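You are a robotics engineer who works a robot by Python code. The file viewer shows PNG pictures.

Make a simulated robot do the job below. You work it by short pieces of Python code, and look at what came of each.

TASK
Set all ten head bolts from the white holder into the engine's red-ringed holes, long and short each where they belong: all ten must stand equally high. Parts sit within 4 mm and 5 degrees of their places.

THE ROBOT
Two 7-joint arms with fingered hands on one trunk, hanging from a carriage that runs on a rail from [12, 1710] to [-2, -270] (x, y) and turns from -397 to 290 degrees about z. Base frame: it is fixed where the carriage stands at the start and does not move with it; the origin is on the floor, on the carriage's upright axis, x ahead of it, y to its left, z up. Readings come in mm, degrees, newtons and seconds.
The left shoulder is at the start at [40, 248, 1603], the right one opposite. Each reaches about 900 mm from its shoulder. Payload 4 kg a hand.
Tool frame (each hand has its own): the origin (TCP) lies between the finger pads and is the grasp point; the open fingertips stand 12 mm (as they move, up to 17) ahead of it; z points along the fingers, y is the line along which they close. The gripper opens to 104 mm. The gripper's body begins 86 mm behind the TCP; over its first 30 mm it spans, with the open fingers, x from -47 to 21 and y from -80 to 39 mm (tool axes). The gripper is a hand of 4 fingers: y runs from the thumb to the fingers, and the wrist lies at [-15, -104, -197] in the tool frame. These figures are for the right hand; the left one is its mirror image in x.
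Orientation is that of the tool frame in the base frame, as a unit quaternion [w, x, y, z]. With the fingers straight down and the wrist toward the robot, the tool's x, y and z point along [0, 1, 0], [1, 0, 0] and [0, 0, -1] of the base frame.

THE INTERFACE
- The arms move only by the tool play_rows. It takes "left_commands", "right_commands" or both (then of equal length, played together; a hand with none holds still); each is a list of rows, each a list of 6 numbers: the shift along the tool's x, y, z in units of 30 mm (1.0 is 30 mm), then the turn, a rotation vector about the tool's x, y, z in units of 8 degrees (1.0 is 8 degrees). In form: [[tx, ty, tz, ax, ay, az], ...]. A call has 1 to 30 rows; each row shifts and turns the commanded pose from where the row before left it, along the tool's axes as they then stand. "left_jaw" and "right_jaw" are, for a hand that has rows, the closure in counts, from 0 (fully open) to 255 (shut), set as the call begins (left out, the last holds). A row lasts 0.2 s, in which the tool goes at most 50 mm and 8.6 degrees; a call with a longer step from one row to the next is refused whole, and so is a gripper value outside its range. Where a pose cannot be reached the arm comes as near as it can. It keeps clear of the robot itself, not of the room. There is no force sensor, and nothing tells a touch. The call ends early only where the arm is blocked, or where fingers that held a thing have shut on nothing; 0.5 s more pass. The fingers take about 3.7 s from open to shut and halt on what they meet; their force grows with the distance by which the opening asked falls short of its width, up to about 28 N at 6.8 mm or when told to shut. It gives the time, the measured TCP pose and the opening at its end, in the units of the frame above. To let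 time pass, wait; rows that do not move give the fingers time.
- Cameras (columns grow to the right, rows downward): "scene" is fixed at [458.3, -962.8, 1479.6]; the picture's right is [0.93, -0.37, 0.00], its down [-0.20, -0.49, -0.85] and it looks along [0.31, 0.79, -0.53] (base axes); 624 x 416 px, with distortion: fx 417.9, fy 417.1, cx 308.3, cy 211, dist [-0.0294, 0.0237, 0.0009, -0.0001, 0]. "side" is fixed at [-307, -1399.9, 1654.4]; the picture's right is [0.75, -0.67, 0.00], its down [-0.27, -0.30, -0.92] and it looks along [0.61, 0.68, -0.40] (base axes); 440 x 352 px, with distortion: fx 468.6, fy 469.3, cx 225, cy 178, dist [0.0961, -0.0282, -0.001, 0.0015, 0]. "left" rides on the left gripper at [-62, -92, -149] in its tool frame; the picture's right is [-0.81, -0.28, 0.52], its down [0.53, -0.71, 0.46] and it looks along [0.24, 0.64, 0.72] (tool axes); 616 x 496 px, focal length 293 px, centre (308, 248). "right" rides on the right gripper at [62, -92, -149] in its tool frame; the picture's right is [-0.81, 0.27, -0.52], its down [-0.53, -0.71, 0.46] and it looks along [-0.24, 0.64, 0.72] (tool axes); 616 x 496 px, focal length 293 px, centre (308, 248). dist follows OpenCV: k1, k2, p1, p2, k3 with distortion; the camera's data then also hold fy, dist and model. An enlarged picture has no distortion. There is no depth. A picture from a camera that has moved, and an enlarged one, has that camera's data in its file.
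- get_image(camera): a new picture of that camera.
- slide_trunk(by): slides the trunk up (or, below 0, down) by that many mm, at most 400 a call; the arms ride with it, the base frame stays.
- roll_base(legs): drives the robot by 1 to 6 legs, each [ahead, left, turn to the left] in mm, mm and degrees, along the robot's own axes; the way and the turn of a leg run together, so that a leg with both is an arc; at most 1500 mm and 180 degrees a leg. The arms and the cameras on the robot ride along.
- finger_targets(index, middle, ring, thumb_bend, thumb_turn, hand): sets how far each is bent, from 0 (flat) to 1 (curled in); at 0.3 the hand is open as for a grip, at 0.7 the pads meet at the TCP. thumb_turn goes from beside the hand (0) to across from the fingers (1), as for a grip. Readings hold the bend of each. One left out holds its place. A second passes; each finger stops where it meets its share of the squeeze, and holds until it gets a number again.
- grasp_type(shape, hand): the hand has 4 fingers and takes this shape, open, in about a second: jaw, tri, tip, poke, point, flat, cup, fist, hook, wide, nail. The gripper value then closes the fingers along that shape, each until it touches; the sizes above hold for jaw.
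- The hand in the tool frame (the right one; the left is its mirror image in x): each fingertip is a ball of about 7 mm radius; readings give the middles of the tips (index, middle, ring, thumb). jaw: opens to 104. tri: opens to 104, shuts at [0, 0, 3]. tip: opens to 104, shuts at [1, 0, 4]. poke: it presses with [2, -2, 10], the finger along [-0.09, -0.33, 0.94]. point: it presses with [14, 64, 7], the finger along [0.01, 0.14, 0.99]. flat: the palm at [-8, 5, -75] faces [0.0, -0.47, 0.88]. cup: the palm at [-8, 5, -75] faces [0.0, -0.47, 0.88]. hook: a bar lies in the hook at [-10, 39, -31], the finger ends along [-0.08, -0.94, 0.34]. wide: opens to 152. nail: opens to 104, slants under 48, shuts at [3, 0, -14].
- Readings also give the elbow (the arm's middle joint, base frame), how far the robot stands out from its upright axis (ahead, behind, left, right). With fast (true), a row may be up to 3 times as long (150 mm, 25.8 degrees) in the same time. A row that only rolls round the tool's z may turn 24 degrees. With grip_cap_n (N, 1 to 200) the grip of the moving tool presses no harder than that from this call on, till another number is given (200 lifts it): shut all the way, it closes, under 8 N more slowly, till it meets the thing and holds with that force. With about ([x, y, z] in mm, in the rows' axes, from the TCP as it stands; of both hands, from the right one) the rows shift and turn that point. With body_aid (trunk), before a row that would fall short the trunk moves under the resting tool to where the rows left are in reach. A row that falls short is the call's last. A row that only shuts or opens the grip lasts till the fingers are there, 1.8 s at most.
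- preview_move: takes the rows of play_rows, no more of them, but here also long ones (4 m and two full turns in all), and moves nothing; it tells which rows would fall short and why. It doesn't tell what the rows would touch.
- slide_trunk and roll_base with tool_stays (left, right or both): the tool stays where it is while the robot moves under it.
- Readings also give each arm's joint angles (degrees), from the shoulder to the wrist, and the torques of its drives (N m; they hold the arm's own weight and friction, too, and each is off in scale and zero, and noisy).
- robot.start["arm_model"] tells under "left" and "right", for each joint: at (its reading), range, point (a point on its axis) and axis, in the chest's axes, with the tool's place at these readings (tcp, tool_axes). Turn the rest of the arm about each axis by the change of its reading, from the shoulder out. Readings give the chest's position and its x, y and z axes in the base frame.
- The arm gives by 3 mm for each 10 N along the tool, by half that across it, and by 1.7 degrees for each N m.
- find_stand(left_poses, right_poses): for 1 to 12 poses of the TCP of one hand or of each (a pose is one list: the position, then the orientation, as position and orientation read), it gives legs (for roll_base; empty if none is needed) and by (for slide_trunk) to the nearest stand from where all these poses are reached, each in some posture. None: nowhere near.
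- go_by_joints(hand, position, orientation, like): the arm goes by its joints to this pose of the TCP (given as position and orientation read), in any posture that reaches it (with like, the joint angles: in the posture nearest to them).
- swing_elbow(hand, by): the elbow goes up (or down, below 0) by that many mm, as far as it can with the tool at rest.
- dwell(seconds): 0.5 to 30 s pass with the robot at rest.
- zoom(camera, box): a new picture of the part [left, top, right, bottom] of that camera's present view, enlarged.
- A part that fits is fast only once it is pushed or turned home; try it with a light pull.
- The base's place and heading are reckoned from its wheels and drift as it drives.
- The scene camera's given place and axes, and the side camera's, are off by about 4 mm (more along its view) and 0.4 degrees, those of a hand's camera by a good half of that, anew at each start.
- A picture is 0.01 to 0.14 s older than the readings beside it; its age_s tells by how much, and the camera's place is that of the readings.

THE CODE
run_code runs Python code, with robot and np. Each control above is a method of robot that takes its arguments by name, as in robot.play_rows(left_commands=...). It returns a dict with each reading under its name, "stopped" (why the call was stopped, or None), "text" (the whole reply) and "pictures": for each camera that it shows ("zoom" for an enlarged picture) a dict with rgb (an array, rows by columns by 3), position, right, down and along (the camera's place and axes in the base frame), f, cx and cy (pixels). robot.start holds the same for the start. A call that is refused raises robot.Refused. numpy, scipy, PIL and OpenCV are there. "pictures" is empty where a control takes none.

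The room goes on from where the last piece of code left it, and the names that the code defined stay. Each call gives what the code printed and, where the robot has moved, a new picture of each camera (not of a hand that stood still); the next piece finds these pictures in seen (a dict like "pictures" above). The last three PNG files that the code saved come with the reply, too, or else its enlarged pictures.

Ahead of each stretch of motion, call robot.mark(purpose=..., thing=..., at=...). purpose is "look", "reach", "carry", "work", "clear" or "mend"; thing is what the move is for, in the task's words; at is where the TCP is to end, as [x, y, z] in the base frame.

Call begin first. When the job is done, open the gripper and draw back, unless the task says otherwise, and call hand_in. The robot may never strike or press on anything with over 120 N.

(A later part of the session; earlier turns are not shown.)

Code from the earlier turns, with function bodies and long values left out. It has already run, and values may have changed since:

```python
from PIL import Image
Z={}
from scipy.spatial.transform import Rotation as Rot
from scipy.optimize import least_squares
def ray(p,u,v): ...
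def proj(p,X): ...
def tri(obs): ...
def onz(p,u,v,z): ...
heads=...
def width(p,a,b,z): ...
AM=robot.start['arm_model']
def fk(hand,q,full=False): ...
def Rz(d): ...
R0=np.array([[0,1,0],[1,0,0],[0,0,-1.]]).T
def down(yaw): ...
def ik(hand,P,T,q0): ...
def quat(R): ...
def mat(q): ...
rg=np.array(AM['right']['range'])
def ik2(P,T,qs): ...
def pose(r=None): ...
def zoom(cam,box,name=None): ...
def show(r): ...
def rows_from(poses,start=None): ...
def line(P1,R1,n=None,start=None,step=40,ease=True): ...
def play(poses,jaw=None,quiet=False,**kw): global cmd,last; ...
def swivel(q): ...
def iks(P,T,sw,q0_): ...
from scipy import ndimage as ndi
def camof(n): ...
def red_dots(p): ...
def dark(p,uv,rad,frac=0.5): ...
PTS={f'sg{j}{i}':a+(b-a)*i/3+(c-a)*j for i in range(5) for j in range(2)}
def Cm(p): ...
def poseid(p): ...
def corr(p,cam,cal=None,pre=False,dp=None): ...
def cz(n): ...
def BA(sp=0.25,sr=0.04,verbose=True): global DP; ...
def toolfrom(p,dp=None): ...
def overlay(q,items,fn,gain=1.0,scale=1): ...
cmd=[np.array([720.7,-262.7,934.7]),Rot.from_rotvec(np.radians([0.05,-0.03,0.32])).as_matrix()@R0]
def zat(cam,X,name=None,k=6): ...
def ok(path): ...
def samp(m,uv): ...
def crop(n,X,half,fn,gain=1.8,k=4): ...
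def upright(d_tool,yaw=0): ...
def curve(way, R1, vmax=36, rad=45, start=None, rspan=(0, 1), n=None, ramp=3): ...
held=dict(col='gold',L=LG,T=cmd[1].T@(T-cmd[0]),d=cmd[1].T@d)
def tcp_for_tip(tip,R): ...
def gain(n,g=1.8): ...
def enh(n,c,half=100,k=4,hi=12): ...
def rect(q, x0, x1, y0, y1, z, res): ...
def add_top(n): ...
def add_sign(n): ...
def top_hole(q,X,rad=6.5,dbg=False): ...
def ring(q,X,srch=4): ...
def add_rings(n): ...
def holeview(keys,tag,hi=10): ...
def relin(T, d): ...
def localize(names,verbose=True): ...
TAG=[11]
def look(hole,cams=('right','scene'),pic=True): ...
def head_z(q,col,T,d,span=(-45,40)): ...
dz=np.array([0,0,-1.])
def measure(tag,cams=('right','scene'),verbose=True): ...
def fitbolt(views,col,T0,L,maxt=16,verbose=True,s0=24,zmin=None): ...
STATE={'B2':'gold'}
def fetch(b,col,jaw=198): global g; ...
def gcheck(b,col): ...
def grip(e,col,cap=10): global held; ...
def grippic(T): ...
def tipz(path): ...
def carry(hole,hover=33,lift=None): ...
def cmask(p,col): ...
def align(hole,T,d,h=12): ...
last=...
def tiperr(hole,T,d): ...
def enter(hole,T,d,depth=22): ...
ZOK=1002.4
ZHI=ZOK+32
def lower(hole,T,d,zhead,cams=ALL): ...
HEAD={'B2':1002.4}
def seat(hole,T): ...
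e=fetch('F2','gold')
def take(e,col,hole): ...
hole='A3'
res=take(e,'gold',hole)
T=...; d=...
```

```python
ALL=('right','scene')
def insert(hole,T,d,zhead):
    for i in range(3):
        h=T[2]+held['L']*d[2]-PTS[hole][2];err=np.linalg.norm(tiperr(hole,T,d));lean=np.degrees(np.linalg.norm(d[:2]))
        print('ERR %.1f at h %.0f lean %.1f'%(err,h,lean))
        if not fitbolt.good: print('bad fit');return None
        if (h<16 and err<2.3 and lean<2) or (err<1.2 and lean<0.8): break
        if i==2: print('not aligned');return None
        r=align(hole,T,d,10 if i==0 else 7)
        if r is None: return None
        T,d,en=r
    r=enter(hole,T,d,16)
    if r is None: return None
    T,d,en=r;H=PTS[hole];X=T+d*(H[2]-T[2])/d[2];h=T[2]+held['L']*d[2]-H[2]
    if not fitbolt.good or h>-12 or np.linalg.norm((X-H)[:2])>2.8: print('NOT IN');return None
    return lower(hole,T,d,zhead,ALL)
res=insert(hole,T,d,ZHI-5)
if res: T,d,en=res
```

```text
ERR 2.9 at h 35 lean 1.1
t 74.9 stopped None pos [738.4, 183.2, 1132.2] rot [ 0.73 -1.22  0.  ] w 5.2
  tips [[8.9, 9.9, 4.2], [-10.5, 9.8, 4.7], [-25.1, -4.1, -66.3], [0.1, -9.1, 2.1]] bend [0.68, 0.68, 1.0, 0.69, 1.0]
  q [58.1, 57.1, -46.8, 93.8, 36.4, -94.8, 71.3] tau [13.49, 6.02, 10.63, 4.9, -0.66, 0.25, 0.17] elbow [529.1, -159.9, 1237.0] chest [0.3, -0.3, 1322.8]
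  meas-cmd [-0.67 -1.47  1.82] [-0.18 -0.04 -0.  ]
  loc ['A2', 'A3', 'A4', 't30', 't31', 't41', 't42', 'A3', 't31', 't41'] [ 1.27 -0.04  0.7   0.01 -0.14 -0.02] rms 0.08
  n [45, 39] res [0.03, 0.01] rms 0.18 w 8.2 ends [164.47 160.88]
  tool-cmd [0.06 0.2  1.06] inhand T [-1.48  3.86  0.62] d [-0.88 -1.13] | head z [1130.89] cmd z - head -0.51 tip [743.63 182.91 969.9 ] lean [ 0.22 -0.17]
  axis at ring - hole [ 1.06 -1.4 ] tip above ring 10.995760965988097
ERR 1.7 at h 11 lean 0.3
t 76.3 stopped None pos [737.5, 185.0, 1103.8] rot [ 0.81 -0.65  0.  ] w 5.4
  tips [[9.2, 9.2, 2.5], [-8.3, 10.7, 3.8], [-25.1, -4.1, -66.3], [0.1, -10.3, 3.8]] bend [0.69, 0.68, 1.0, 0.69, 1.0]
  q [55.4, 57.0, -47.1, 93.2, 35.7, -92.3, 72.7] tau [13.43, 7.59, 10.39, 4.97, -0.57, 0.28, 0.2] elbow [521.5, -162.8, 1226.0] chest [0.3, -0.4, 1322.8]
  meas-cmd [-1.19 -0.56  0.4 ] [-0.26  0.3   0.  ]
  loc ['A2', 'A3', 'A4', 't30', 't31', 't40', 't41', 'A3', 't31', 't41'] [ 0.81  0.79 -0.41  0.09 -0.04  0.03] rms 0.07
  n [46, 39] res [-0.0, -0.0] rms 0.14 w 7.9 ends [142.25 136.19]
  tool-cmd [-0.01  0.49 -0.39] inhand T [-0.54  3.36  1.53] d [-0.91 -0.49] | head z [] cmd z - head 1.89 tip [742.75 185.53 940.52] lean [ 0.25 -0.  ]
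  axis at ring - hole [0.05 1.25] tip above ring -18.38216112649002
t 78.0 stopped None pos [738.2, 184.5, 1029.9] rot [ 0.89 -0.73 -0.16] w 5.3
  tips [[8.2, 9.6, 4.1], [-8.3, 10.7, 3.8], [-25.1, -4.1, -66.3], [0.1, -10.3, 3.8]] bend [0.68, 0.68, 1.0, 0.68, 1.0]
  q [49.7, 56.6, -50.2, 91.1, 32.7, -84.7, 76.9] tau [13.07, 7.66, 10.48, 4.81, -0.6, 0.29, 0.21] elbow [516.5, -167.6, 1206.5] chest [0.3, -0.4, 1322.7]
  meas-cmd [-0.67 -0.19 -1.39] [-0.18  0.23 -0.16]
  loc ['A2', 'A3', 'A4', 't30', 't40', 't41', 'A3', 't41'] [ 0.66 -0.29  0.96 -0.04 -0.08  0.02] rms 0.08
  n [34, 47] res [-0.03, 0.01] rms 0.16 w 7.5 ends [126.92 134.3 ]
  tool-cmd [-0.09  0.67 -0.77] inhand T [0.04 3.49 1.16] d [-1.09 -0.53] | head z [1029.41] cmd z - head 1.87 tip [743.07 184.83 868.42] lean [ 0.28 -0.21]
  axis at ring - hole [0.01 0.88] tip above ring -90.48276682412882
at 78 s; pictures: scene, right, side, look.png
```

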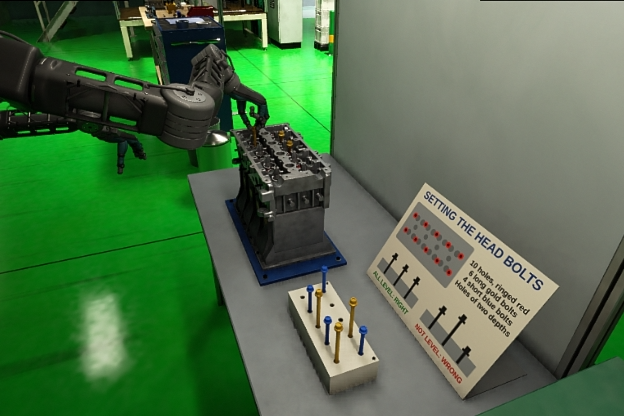

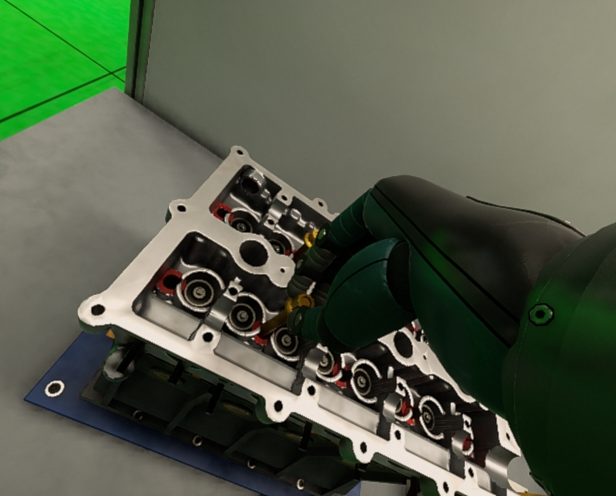

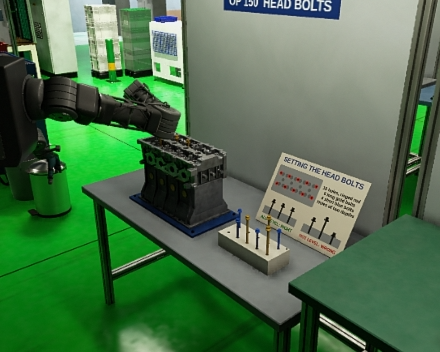

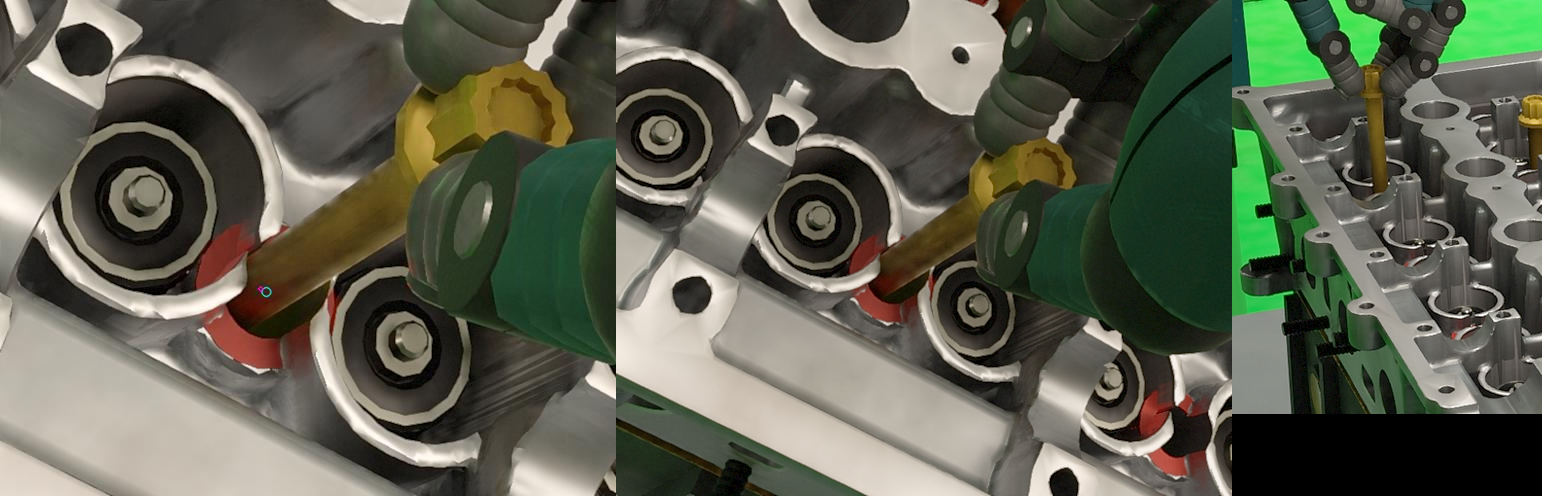

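```python
hz=seat(hole,T)
GOFF=np.array([-2.0,0.0,3.3])
if len(hz) and abs(hz.mean()-ZOK)<3.5:
    e=fetch('F3','gold')
```

```text
t 80.2 stopped None pos [738.2, 185.8, 1007.4] rot [ 0.97 -0.81  0.  ] w 23.2
  tips [[9.4, 17.4, 3.9], [-8.9, 19.0, 4.1], [-24.6, -6.8, -55.8], [-0.2, -19.6, 2.7]] bend [0.61, 0.61, 0.95, 0.61, 1.0]
  q [47.9, 55.8, -50.7, 89.7, 31.3, -82.3, 77.9] tau [12.83, 8.35, 10.11, 5.01, -0.51, 0.18, 0.17] elbow [516.7, -166.9, 1200.9] chest [0.4, -0.4, 1322.7]
  meas-cmd [-0.67  1.11 -0.37] [-0.1   0.14  0.  ]
SEATED head z [1003.94 1002.44]
t 84.7 stopped None pos [773.4, -416.1, 869.6] rot [-0.08 -0.08  0.  ] w 23.2
  tips [[9.4, 17.4, 3.9], [-8.9, 19.0, 4.1], [-25.4, -7.0, -54.8], [-0.2, -19.6, 2.7]] bend [0.61, 0.61, 0.95, 0.61, 1.0]
  q [8.7, 98.2, -86.9, 65.5, 70.6, 12.9, 70.5] tau [1.74, 24.87, 2.58, -6.71, 0.25, 0.17, 0.07] elbow [464.8, -339.0, 1339.5] chest [0.4, -0.4, 1322.9]
  meas-cmd [-1.39  0.59  1.26] [-0.08 -0.08  0.  ]
  swivel 166.96203371908499
  n [50, 50] res [-0.0, -0.0] rms 0.03 w 7.5 ends [126.9  131.95]
  tool-cmd [-1.02  0.47  0.71] bolt-tool [ 3.03 -0.61 -4.01] bolt-map [ 0.01 -0.14  0.  ]
at 85 s; pictures: scene, right, side, seat.png, look.png
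```

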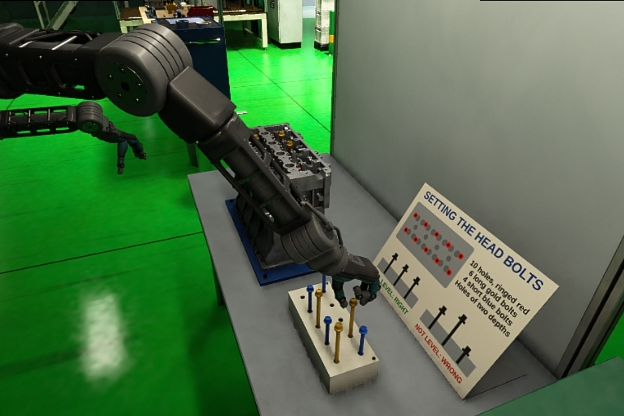

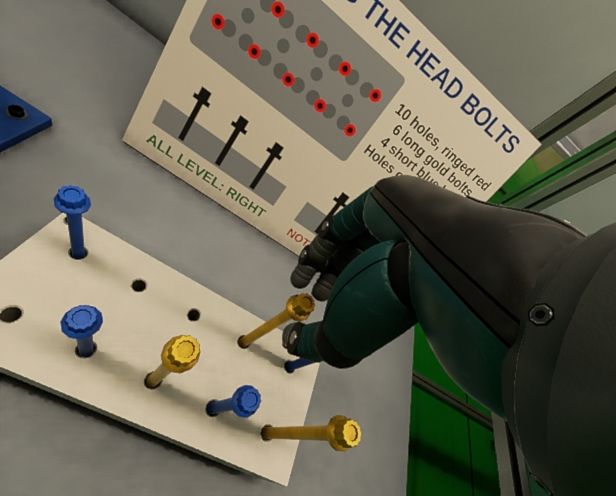

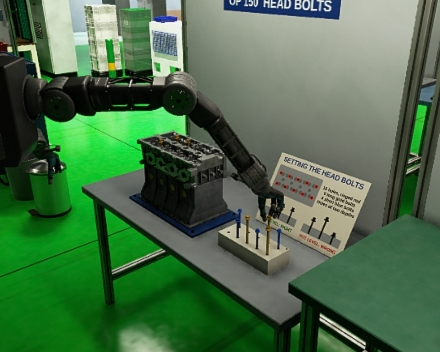

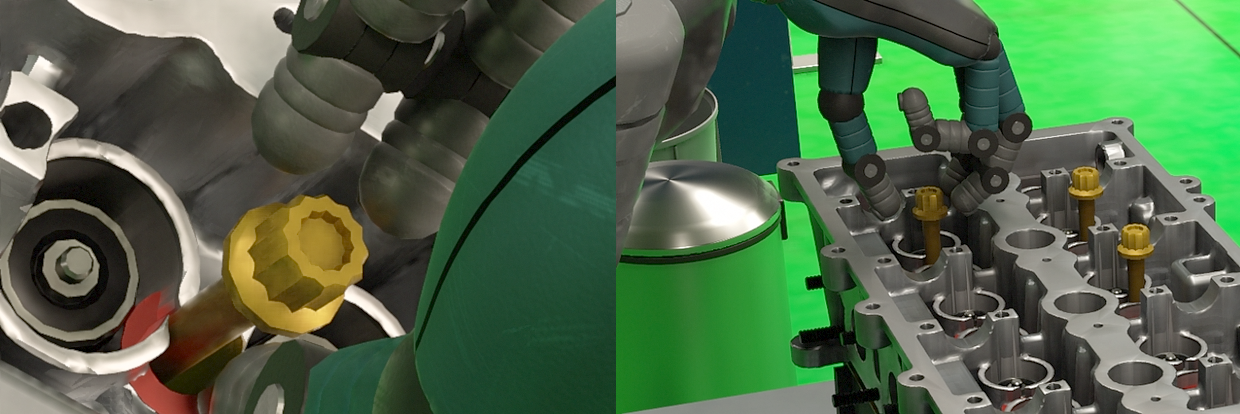

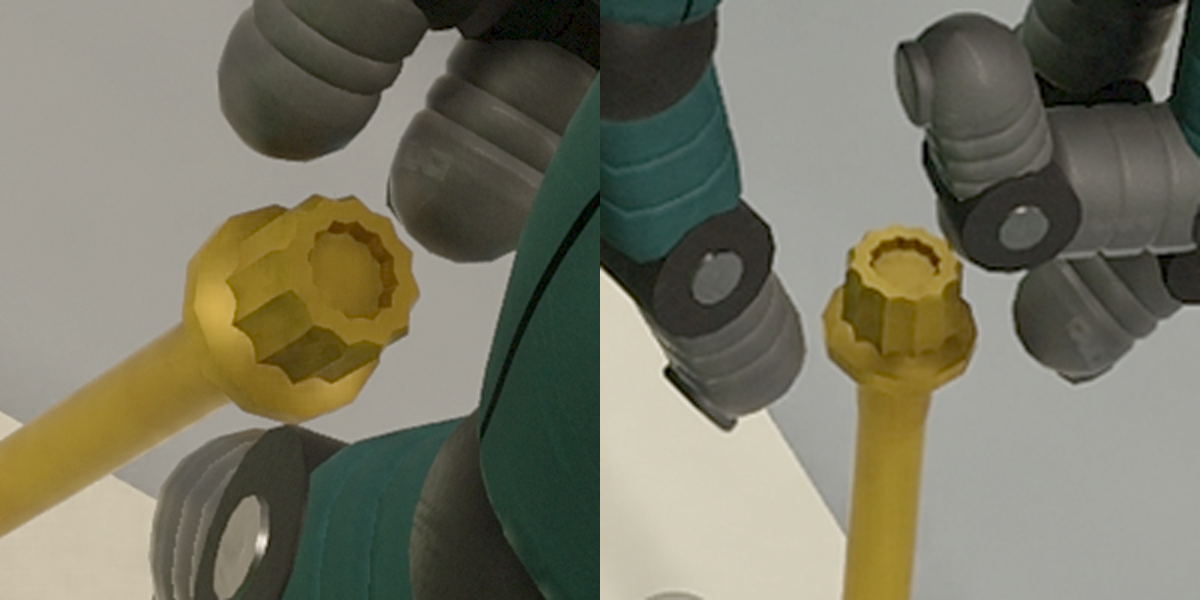

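```python
def head_in_hand(n,col,e0):
    q=corr(Z[n],'right');P,R=toolfrom(Z[n]);m=cmask(q,col)>0.5;T0=P+e0
    c=proj(q,T0-[0,0,6]);ppm=q['f']/((T0-q['position'])@q['along'])
    yy,xx=np.mgrid[:m.shape[0],:m.shape[1]];m=ndi.binary_opening(m&(np.hypot(xx-c[0],yy-c[1])<14*ppm),np.ones((3,3)))
    lab,k=ndi.label(m);m=lab==lab[int(c[1]),int(c[0])];pix=np.stack([xx[m],yy[m]],1)
    a=proj(q,T0+[0,0,10])-proj(q,T0);a0=np.arctan2(a[1],a[0]);th=a0+np.radians(np.linspace(-100,100,41));U=np.stack([np.cos(th),np.sin(th)],1)
    sup=(pix@U.T).max(0)+0.3;ph=np.linspace(0,2*np.pi,120);cir=np.stack([np.cos(ph),np.sin(ph),0*ph],1)
    M=np.vstack([cir*6.65,cir*8.75-[0,0,10],cir*8.75-[0,0,11.5]])
    s=least_squares(lambda x:np.r_[((proj(q,P+x+M)@U.T).max(0)-sup)/2.0,(x-e0)/0.8],e0,loss='soft_l1',diff_step=1e-3)
    return R0@R.T@s.x,np.sqrt(np.mean(s.fun[:-3]**2))*2
gn=[n for n in Z if n[0]=='r' and n[1:].isdigit() and Z[n]['pose'][0][2]<875]
for n,e0 in zip(gn,[[3.47,-.77,-1.7],[4.67,-1.53,-3.19],[3.03,-.61,-4.01]]): print(n,e0,head_in_hand(n,'gold',np.array(e0)))
```

```text
r19 [3.47, -0.77, -1.7] (array([ 3.93, -1.1 , -1.07]), np.float64(1.2349906053534176))
r33 [4.67, -1.53, -3.19] (array([ 4.42, -1.43, -3.21]), np.float64(0.7859034844204558))
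r38 [3.03, -0.61, -4.01] (array([ 3.46, -0.9 , -2.74]), np.float64(0.7400783640460155))
at 85 s; pictures: none, as the robot has not moved
```

```python
WANT=np.array([3.3,-1.0,-2.4])
_gcheck=gcheck
def gcheck(b,col):
    e0=_gcheck(b,col);e0=e0+0.4*(toolfrom(Z[f'r{TAG[0]}'])[0]-pose()[0])
    e,rms=head_in_hand(f'r{TAG[0]}',col,e0);print('  head in hand',e,'rms',round(rms,2),'prior',e0);return e
e=np.array([3.46,-0.9,-2.74])
hole='A2'
res=take(e,'gold',hole)
if res:
    T,d,en=res
    res=insert(hole,T,d,ZHI-5)
    if res: T,d,en=res
```

```text
t 86.6 stopped None pos [773.9, -416.2, 870.0] rot [-0.16 -0.16  0.  ] w 5.0
  tips [[10.1, 10.6, 4.0], [-9.4, 8.7, 4.5], [-25.4, -6.5, -62.9], [-0.3, -10.1, 3.2]] bend [0.68, 0.68, 1.0, 0.68, 1.0]
  q [8.8, 98.3, -86.9, 65.5, 70.8, 12.9, 70.1] tau [1.59, 24.04, 2.27, -6.15, 0.16, 0.21, 0.14] elbow [465.1, -338.9, 1337.5] chest [0.5, -0.4, 1322.9]
  meas-cmd [-1.01  0.41  1.93] [-0.16 -0.16  0.  ]
rows 23 min tip over engine 1025.9911076836813
PREVIEW right hand would fall short: row 12, 13, 14, 15, 16, 17, 18, 19, 20, 21 (row 12: joint 2, 7 at its end (1 is at the shoulder); short by 23.0 mm and 0.0 degrees; another posture of the arm reaches the last pose; with body_aid the robot looks for a place from which the rows are in reach)
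right fingertips at the last pose, as now bent (base frame): [[748.0, 115.0, 1152.0], [747.0, 97.0, 1152.0], [730
at 87 s; pictures: scene, right, side
```

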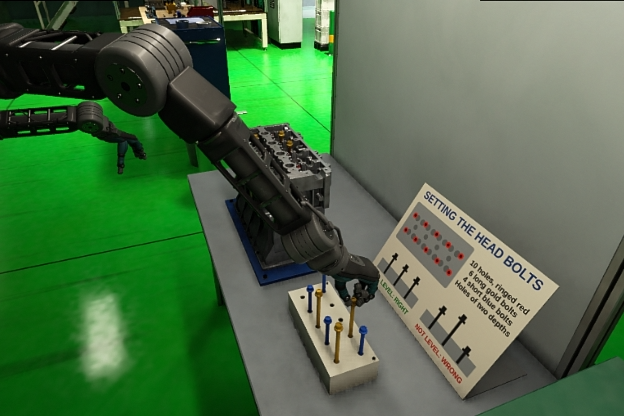

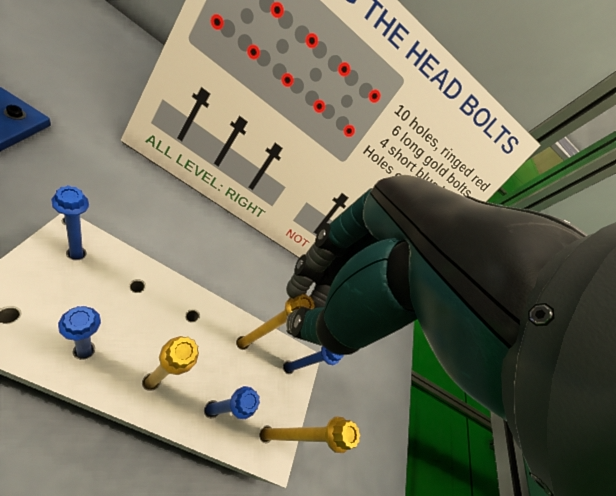

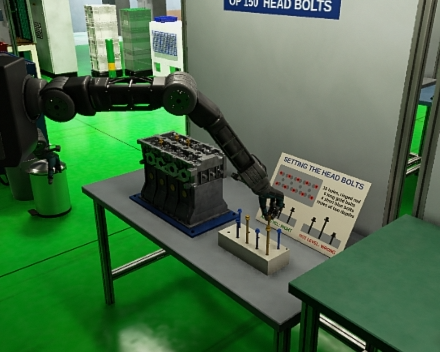

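```python
def cpath(hole,hover=33,lift=150,dx=0,yaw=0,yk=-190):
    Ru=upright(held['d'],yaw);H=PTS[hole]
    pe=tcp_for_tip(H+[0,0,hover],Ru);zc=tcp_for_tip([0,0,1026],Ru)[2];c=cmd[0]
    way=[];rad=[]
    if lift: way.append(c+[0,0,lift]);rad.append(45)
    way+=[[c[0]+(pe[0]-c[0])*(yk-c[1])/(pe[1]-c[1])+dx,yk,zc],[pe[0],pe[1],zc],pe];rad+=[70,26]
    return curve(way,Ru,vmax=38,rad=rad,rspan=(0.12 if lift else 0,0.6))
def pv(path):
    t=robot.preview_move(right_commands=rows_from(path))['text'].split('\n')[0];return t[:170]
for dx in (0,40,80,120):
    for yaw in (0,15,30):
        p=cpath(hole,dx=dx,yaw=yaw);print(dx,yaw,pv(p+[(p[-1][0]-[0,0,150],p[-1][1])]))
```

```text
0 0 right hand would fall short: row 12, 13, 14, 15, 16, 17, 18, 19, 20, 21, 22, 23, 24 (row 12: joint 2, 7 at its end (1 is at the shoulder); short by 23.0 mm and 0.0 degree
0 15 right hand would fall short: row 14, 15, 16, 17, 18, 19, 20, 21, 22, 23, 24 (row 14: joint 2, 7 at its end (1 is at the shoulder); short by 13.0 mm and 0.0 degrees; anoth
0 30 right hand would fall short: row 18, 19, 20, 21, 22, 23, 24 (row 18: joint 2, 7 at its end (1 is at the shoulder); short by 14.0 mm and 1.0 degrees; another posture of th
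40 0 right hand would fall short: row 13, 14, 15, 16, 17, 18, 19, 20, 21, 22, 23, 24 (row 13: joint 2, 7 at its end (1 is at the shoulder); short by 35.0 mm and 0.0 degrees; a
40 15 right hand would fall short: row 15, 16, 17, 18, 19, 20, 21, 22, 23, 24 (row 15: joint 2, 7 at its end (1 is at the shoulder); short by 13.0 mm and 0.0 degrees; another p
40 30 right hand would fall short: row 19, 20, 21, 22, 23, 24 (row 19: joint 2, 7 at its end (1 is at the shoulder); short by 39.0 mm and 0.0 degrees; another posture of the ar
80 0 right hand would fall short: row 13, 14, 15, 16, 17, 18, 19, 20, 21, 22, 23, 24 (row 13: joint 2, 7 at its end (1 is at the shoulder); short by 10.0 mm and 0.0 degrees; a
80 15 right hand would fall short: row 16, 17, 18, 19, 20, 21, 22, 23, 24 (row 16: joint 2, 7 at its end (1 is at the shoulder); short by 27.0 mm and 0.0 degrees; another postu
80 30 right hand would fall short: row 19, 20, 21, 22, 23, 24 (row 19: joint 2, 7 at its end (1 is at the shoulder); short by 26.0 mm and 0.0 degrees; another posture of the ar
120 0 right hand would fall short: row 15, 16, 17, 18, 19, 20, 21, 22, 23, 24, 25 (row 15: joint 2, 7 at its end (1 is at the shoulder); short by 37.0 mm and 0.0 degrees; anoth
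120 15 right hand would fall short: row 17, 18, 19, 20, 21, 22, 23, 24, 25 (row 17: joint 2, 7 at its end (1 is at the shoulder); short by 14.0 mm and 1.0 degrees; another postu
120 30 right hand would fall short: row 20, 21, 22, 23, 24, 25 (row 20: joint 2, 7 at its end (1 is at the shoulder); short by 23.0 mm and 0.0 degrees; another posture of the ar
at 87 s; pictures: scene, side
```

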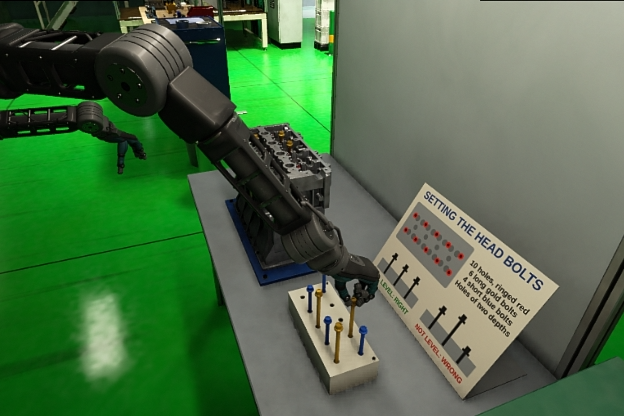

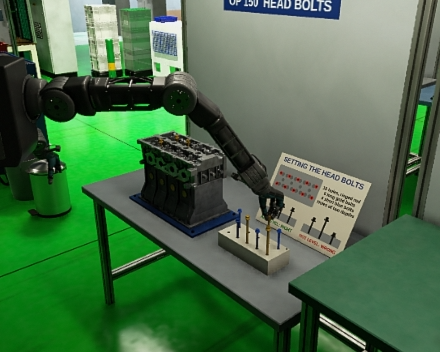

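```python
last=robot.swing_elbow(hand='right',by=-40);show(last);print(swivel(last['right_joint angles']),pose()[0]-cmd[0])
for dx,yaw in ((0,0),(50,0),(0,15)):
    p=cpath(hole,dx=dx,yaw=yaw);print(dx,yaw,pv(p+[(p[-1][0]-[0,0,150],p[-1][1])]))
grippic(PTS['F3'])
```

```text
t 89.5 stopped None pos [773.7, -416.4, 869.9] rot [-0.16 -0.16  0.  ] w 5.0
  tips [[10.1, 10.6, 4.0], [-9.4, 8.7, 4.5], [-25.4, -4.3, -66.1], [-0.3, -10.1, 3.2]] bend [0.68, 0.69, 1.0, 0.68, 1.0]
  q [77.1, 104.0, -134.4, 65.6, -20.2, 6.3, 141.5] tau [-0.17, 5.17, 5.47, -4.64, 0.16, -0.26, 0.09] elbow [423.7, -379.1, 1311.8] chest [0.5, -0.4, 1322.5]
142.98505283560974 [-1.21  0.21  1.83]
0 0 right hand would fall short: row 12, 13, 14, 15, 16, 17, 18, 19, 20, 21, 22, 23, 24 (row 12: joint 2, 7 at its end (1 is at the shoulder); short by 23.0 mm and 0.0 degree
50 0 right hand would fall short: row 13, 14, 15, 16, 17, 18, 19, 20, 21, 22, 23, 24 (row 13: joint 2, 7 at its end (1 is at the shoulder); short by 27.0 mm and 0.0 degrees; a
0 15 right hand would fall short: row 14, 15, 16, 17, 18, 19, 20, 21, 22, 23, 24 (row 14: joint 2, 7 at its end (1 is at the shoulder); short by 13.0 mm and 0.0 degrees; anoth
at 90 s; pictures: scene, side, grip.png
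```

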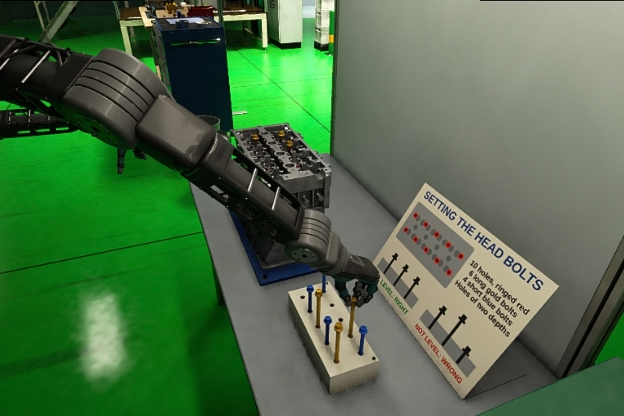

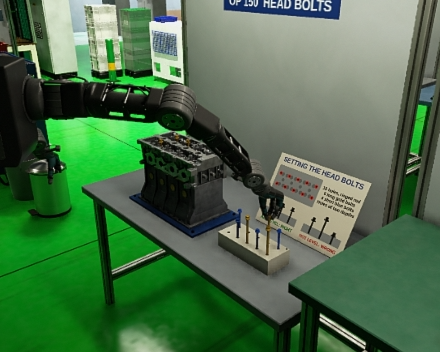

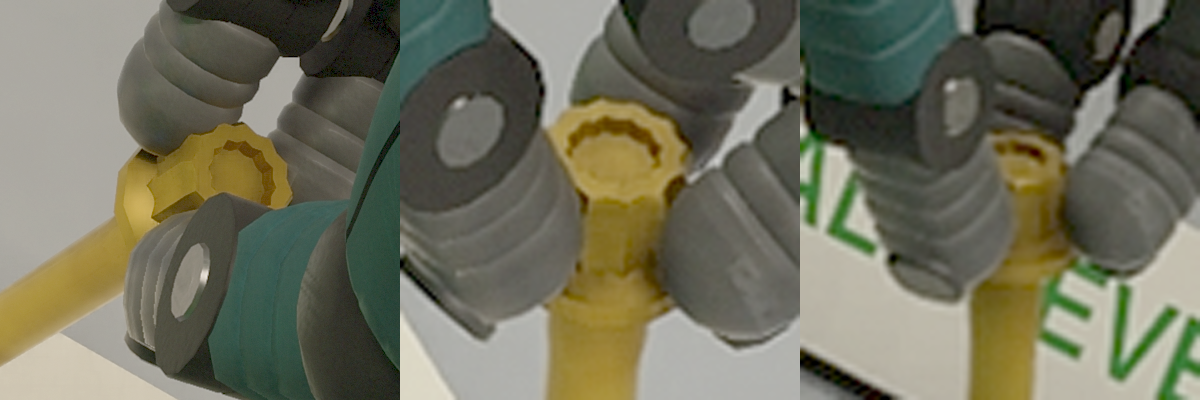

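```python
m_=AM['right'];AXS=np.array(m_['axis'],float);AXS/=np.linalg.norm(AXS,axis=1)[:,None];PT_=np.array(m_['point'],float);AT=np.array(m_['at'])
KX=[np.array([[0,-a[2],a[1]],[a[2],0,-a[0]],[-a[1],a[0],0]]) for a in AXS];K2=[k@k for k in KX]
def fkj(q):
    R=np.eye(3);t=np.zeros(3);A=[];Pp=[]
    for i in range(7):
        A.append(R@AXS[i]);Pp.append(R@PT_[i]+t);th=np.radians(q[i]-AT[i]);Ri=np.eye(3)+np.sin(th)*KX[i]+(1-np.cos(th))*K2[i]
        t=R@(PT_[i]-Ri@PT_[i])+t;R=R@Ri
    P=R@np.array(m_['tcp'])+t;A=np.array(A);J=np.vstack([np.cross(A,P-np.array(Pp)).T/1000,A.T])
    return P,R@np.array(m_['tool_axes']).T,J
CH=Rz(50.1);CP=np.array([0.4,0.3,1323.])
def sim(q,path,w=np.ones(7),sub=3,trace=False):
    q=np.array(q,float);tr=[];P0,R_,_=fkj(q);mm=1e9
    for p,R in path:
        pc=CH.T@(p-CP);Rc=CH.T@R
        for k in range(1,sub+2):
            P,T_,J=fkj(q);tg_=P0+(pc-P0)*min(k/sub,1);E=Rc@T_.T
            e=np.r_[(tg_-P)/1000,0.5*np.array([E[2,1]-E[1,2],E[0,2]-E[2,0],E[1,0]-E[0,1]])]
            Jw=J*w;q=q+np.degrees(w*(Jw.T@np.linalg.solve(Jw@Jw.T+1e-6*np.eye(6),e)))
        P0=pc;tr.append(q.copy());mm=min(mm,np.min(np.minimum(q-rg[:,0],rg[:,1]-q)))
    return (np.array(tr) if trace else q),mm
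def mk(s,way,Ra=R0,Rb=R0,**k): return curve(way,Rb,start=(np.array(s,float),Ra),**k)
Rt=lambda v: Rot.from_rotvec(np.radians(v)).as_matrix()@R0
DATA=[([-46,37.7,57.6,107.6,42.4,-64.2,25.5],mk([718,-265,980],[[740,-215,1182],[822,-48,1182]],Rb=Rt([-3.6,-8.5,0]),rad=70),[-41.4,85.7,49.8,100.3,48.5,-76.6,57.9]),
([31.1,43.5,-9.5,84.7,10.7,-85.5,47.4],mk([820,106,1050],[[797,-110,1052],[774,-316,938],[774,-316,868]],Ra=Rt([-3.4,-5.3,0]),rad=[70,40],rspan=(.05,.7)),[-26.2,35.7,50.6,79.5,39.4,-52.4,5.0]),
([-30.6,39.4,60,91.2,42.2,-66.7,8.3],mk([775,-316,979],[[787,-190,1190],[823,185,1190],[823,185,1156]],Rb=Rt([-.6,-2.4,0]),rad=[70,26]),[-55.2,133.3,36,73.4,80.7,-59.1,77.6]),
([-66.3,143.9,19,68.9,87,-38.4,90.3],mk([822,185,1008],[[822,185,1052],[796,-110,1052],[774,-366,939],[774,-366,869]],rad=[22,70,40]),[50.9,101.6,-112.4,74.1,38.7,-1.3,89.5]),
([50.4,101.3,-112.1,73.5,38.9,-1,89.5],mk([775,-367,869],[[775,-367,1019],[764,-190,1190],[740,186,1190],[740,186,1155]],Rb=Rt([0,-1.7,0]),rad=[45,70,26]),[61.3,56.3,-46.9,92.9,36.7,-97.5,69.4]),
([47.9,55.8,-50.7,89.7,31.3,-82.3,77.9],mk([739,185,1008],[[739,185,1052],[757,-110,1052],[775,-416,938],[775,-416,868]],rad=[22,70,40]),[8.7,98.2,-86.9,65.5,70.6,12.9,70.5])]
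for a,p,b in DATA: print(sim(a,p)[0].round(0),b)
def cpath2(hole,l1,y1,z1,yk=-190,dx=0,yaw=0,hover=33):
    Ru=upright(held['d'],yaw);pe=tcp_for_tip(PTS[hole]+[0,0,hover],Ru);zc=tcp_for_tip([0,0,1026],Ru)[2];c=cmd[0]
    way=[c+[0,0,l1],[c[0]+dx*0.5,y1,c[2]+z1],[c[0]+(pe[0]-c[0])*(yk-c[1])/(pe[1]-c[1])+dx,yk,zc],[pe[0],pe[1],zc],pe]
    return curve(way,Ru,vmax=38,rad=[25,60,70,26],rspan=(0.1,0.6))
for a in [(90,-340,130),(90,-280,150),(90,-230,160)]:
    for yaw in (0,-15):
        p=cpath2(hole,*a,yaw=yaw);q,mm=sim(last['right_joint angles'],p);print(a,yaw,q.round(0),round(mm),pv(p+[(p[-1][0]-[0,0,150],p[-1][1])])[:60])
```

```text
[-43.  86.  51. 100.  48. -76.  58.] [-41.4, 85.7, 49.8, 100.3, 48.5, -76.6, 57.9]
[-26.  36.  51.  80.  40. -53.   5.] [-26.2, 35.7, 50.6, 79.5, 39.4, -52.4, 5.0]
[-55. 133.  36.  74.  80. -59.  78.] [-55.2, 133.3, 36, 73.4, 80.7, -59.1, 77.6]
[  51.  101. -113.   73.   39.   -1.   90.] [50.9, 101.6, -112.4, 74.1, 38.7, -1.3, 89.5]
[-57. 205. -50.  93.  60.  28. 179.] [61.3, 56.3, -46.9, 92.9, 36.7, -97.5, 69.4]
[  3.  98. -82.  65.  71.  14.  71.] [8.7, 98.2, -86.9, 65.5, 70.6, 12.9, 70.5]
(90, -340, 130) 0 [-38. 184. -31. 103.   5.  10. 208.] -37 right hand would fall short: row 11, 12, 13, 14, 15, 16, 17,
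(90, -340, 130) -15 [-45. 194. -38. 100.  15.  20. 219.] -47 every row is in reach
(90, -280, 150) 0 [-38. 184. -31. 103.   7.  10. 207.] -37 every row is in reach
(90, -280, 150) -15 [-46. 195. -39. 100.  17.  20. 217.] -48 every row is in reach
(90, -230, 160) 0 [-38. 184. -31. 103.   9.  11. 205.] -37 every row is in reach
(90, -230, 160) -15 [-46. 195. -39. 100.  20.  20. 216.] -48 every row is in reach
at 90 s; pictures: scene, side
```

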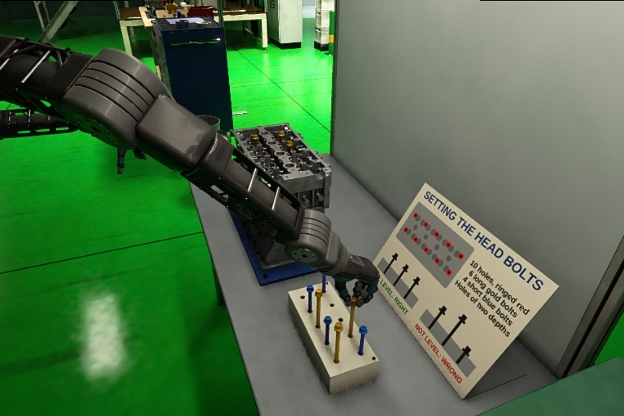

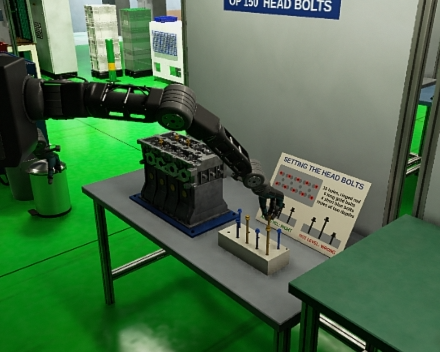

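```python
TAKEN={'N0','F1','F2','F3'}
def clear_ok(path):
    tp=tipz([tuple(cmd)]+path);s=np.linspace(0,len(tp)-1,400);tp=np.stack([np.interp(s,np.arange(len(tp)),tp[:,k]) for k in range(3)],1);w=1e9
    for b in heads:
        if b in TAKEN: continue
        dd=np.maximum(np.linalg.norm(tp[:,:2]-PTS[b][:2],axis=1)-13,0);w=min(w,np.hypot(dd,np.maximum(tp[:,2]-PTS[b][2],0)).min())
    ov=tp[(tp[:,1]>-120)&(np.linalg.norm(tp[:,:2]-tp[-1,:2],axis=1)>25)]
    print('  clearance to holder bolts %.0f, tip over engine %.0f'%(w,ov[:,2].min()));return w>18 and ov[:,2].min()>1012
for a in [(95,-280,165),(90,-280,155),(90,-280,150)]:
    p=cpath2(hole,*a)
    if pv(p+[(p[-1][0]-[0,0,150],p[-1][1])]).startswith('every') and clear_ok(p):
        print(a);play(p);print(swivel(last['right_joint angles']));T,d,en=look(hole);grippic(T);break
```

```text
clearance to holder bolts 35, tip over engine 1023
(95, -280, 165)
t 97.7 stopped None pos [737.5, 104.2, 1154.6] rot [ 0.16 -1.78  0.  ] w 5.5
  tips [[7.6, 8.5, 3.4], [-9.4, 8.7, 4.5], [-25.4, -4.3, -66.1], [-1.2, -9.5, 2.9]] bend [0.68, 0.69, 1.0, 0.68, 1.0]
  q [-25.6, 131.4, 6.1, 103.9, 78.5, -53.1, 92.8] tau [11.53, 11.52, 7.71, -6.04, -0.51, 0.1, 0.19] elbow [477.4, -189.7, 1504.3] chest [-0.2, 0.1, 1324.0]
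  meas-cmd [-1.97 -1.58 -0.72] [ 0.16 -0.06  0.  ]
133.97858501384303
  loc ['t8', 'A1', 'A2', 't20', 't30', 't31', 't32', 't41', 't8', 'A2', 't31'] [-0.13  0.29  0.04 -0.01 -0.06  0.01] rms 0.23
  n [45, 37] res [0.01, 0.02] rms 0.21 w 8.1 ends [164.89 161.14]
  tool-cmd [-0.85  0.03 -1.44] inhand T [-1.19  3.13  0.43] d [ 1.48 -2.47] | head z [1153.56] cmd z - head 1.77 tip [740.01 109.36 992.63] lean [-0.62  1.68]
  axis at ring - hole [-2.39  6.08] tip above ring 33.73404866116823
at 98 s; pictures: scene, right, side, look.png, grip.png
```

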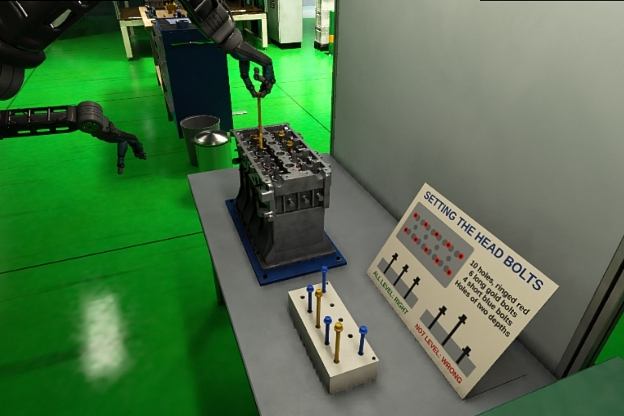

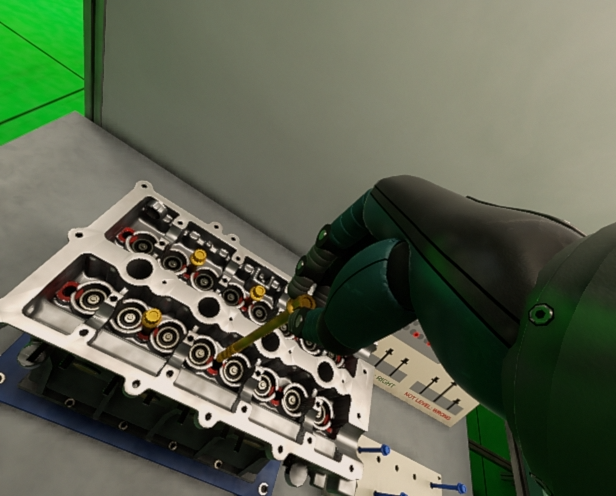

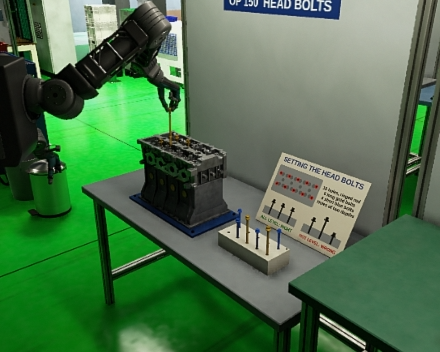

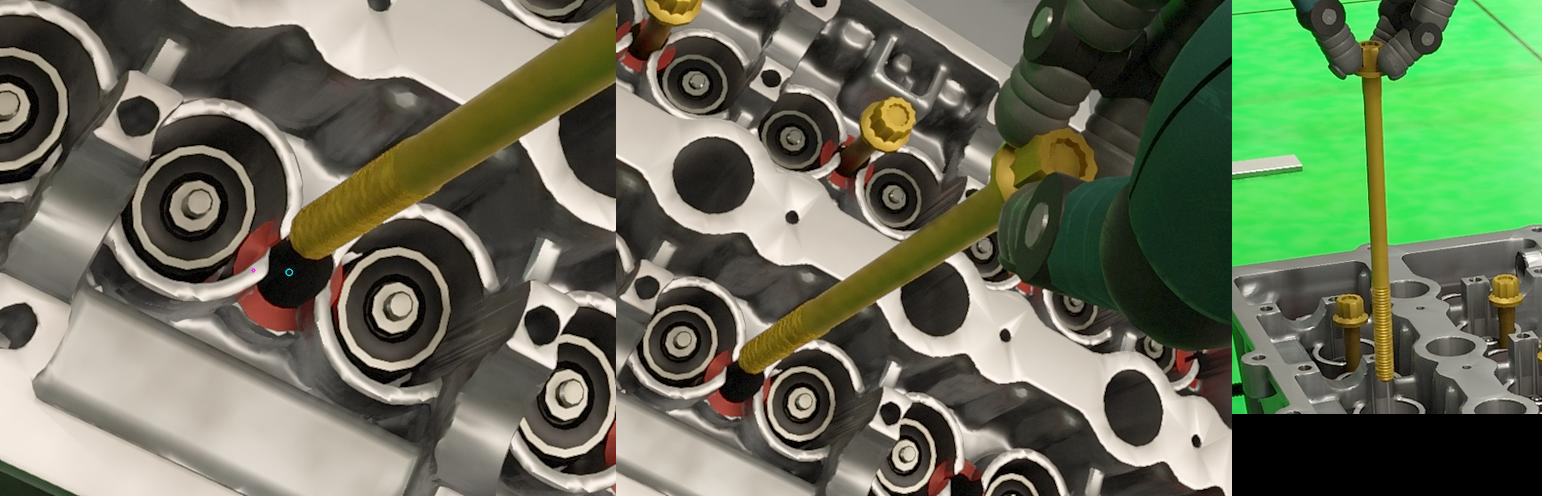

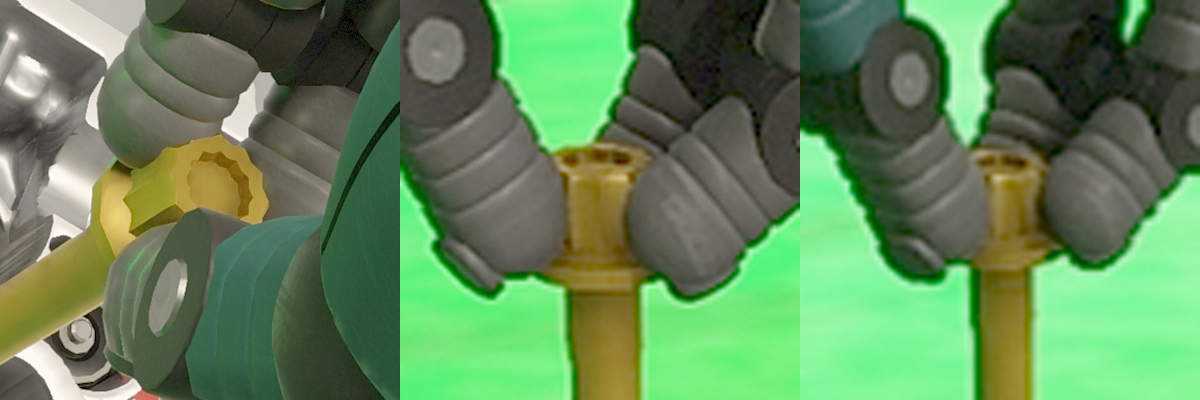

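```python
res=insert(hole,T,d,ZHI-5)
if res: T,d,en=res
```

```text
ERR 5.5 at h 34 lean 1.8
t 98.8 stopped None pos [738.1, 106.1, 1132.6] rot [-1.46 -2.27  0.16] w 5.5
  tips [[7.6, 8.5, 3.4], [-9.4, 8.7, 4.5], [-25.4, -4.3, -66.1], [-1.2, -9.5, 2.9]] bend [0.68, 0.69, 1.0, 0.68, 1.0]
  q [-29.5, 132.3, 6.6, 103.7, 75.9, -52.5, 95.7] tau [11.87, 11.29, 7.83, -6.1, -0.52, 0.07, 0.19] elbow [484.3, -174.9, 1500.8] chest [-0.2, 0.2, 1324.0]
  meas-cmd [-1.63  0.62  0.99] [0.22 0.07 0.17]
  loc ['t8', 'A1', 'A2', 't20', 't30', 't31', 't32', 't41', 't8', 'A2', 't31'] [ 0.29  0.37  0.1   0.05 -0.1  -0.08] rms 0.23
  n [46, 41] res [0.01, 0.0] rms 0.17 w 8.1 ends [164.2  161.48]
  tool-cmd [-0.86  0.76  0.3 ] inhand T [-1.11  3.12  0.58] d [ 1.44 -2.54] | head z [1131.48] cmd z - head 0.13 tip [741.43 105.05 970.48] lean [-0.21 -0.03]
  axis at ring - hole [-0.65  0.76] tip above ring 11.581218356908153
ERR 1.0 at h 12 lean 0.2
t 100.2 stopped None pos [737.2, 105.7, 1104.3] rot [-1.62 -2.75  0.16] w 5.5
  tips [[7.6, 8.5, 3.4], [-9.4, 8.7, 4.5], [-25.4, -4.3, -66.1], [-1.2, -9.5, 2.9]] bend [0.68, 0.69, 1.0, 0.68, 1.0]
  q [-33.4, 132.2, 6.9, 103.7, 71.9, -51.1, 99.9] tau [11.4, 11.1, 7.19, -5.68, -0.48, -0.1, 0.14] elbow [490.4, -167.6, 1491.1] chest [-0.2, 0.2, 1324.0]
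  meas-cmd [-2.56  1.07  0.28] [ 0.03 -0.21  0.17]
  loc ['t8', 'A1', 'A2', 't20', 't30', 't31', 't8', 'A2', 't31'] [ 0.42 -0.46 -0.83  0.04  0.03 -0.09] rms 0.25
  n [46, 46] res [0.01, 0.0] rms 0.16 w 8.1 ends [144.77 135.29]
  tool-cmd [-1.3   1.27 -1.77] inhand T [-1.46  3.3   1.55] d [ 1.63 -2.66] | head z [] cmd z - head 3.13 tip [741.55 104.47 939.89] lean [-0.1   0.02]
  axis at ring - hole [-0.46  0.18] tip above ring -19.00648340348141
t 101.9 stopped None pos [736.9, 105.1, 1032.9] rot [-1.62 -2.75  0.16] w 2.5
  tips [[9.3, 9.6, 3.6], [-7.4, 9.0, 4.9], [-25.4, -4.3, -66.1], [0.0, -9.5, 2.5]] bend [0.68, 0.68, 1.0, 0.69, 1.0]
  q [-44.7, 132.9, 8.6, 101.5, 63.6, -47.2, 109.9] tau [12.46, 8.76, 6.92, -5.08, -0.5, -0.11, 0.19] elbow [513.3, -139.6, 1458.9] chest [1.0, 0.9, 1321.9]
  meas-cmd [-3.1   0.58  0.37] [ 0.03 -0.21  0.17]
  loc ['A1', 'A2', 'A3', 't20', 't30', 't31', 'A2', 't31'] [ 0.86  0.07 -0.19 -0.03 -0.02  0.03] rms 0.07
  n [38, 50] res [-0.04, 0.0] rms 0.19 w 7.6 ends [127.61 134.21]
  tool-cmd [-1.03  1.55 -1.18] inhand T [-0.1   3.26  2.17] d [ 1.03 -2.46] | head z [1029.34] cmd z - head 3.18 tip [743.01 104.25 868.35] lean [ 0.24 -0.6 ]
  axis at ring - hole [0.58 0.91] tip above ring -90.54552946599495
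at 102 s; pictures: scene, right, side, look.png
```

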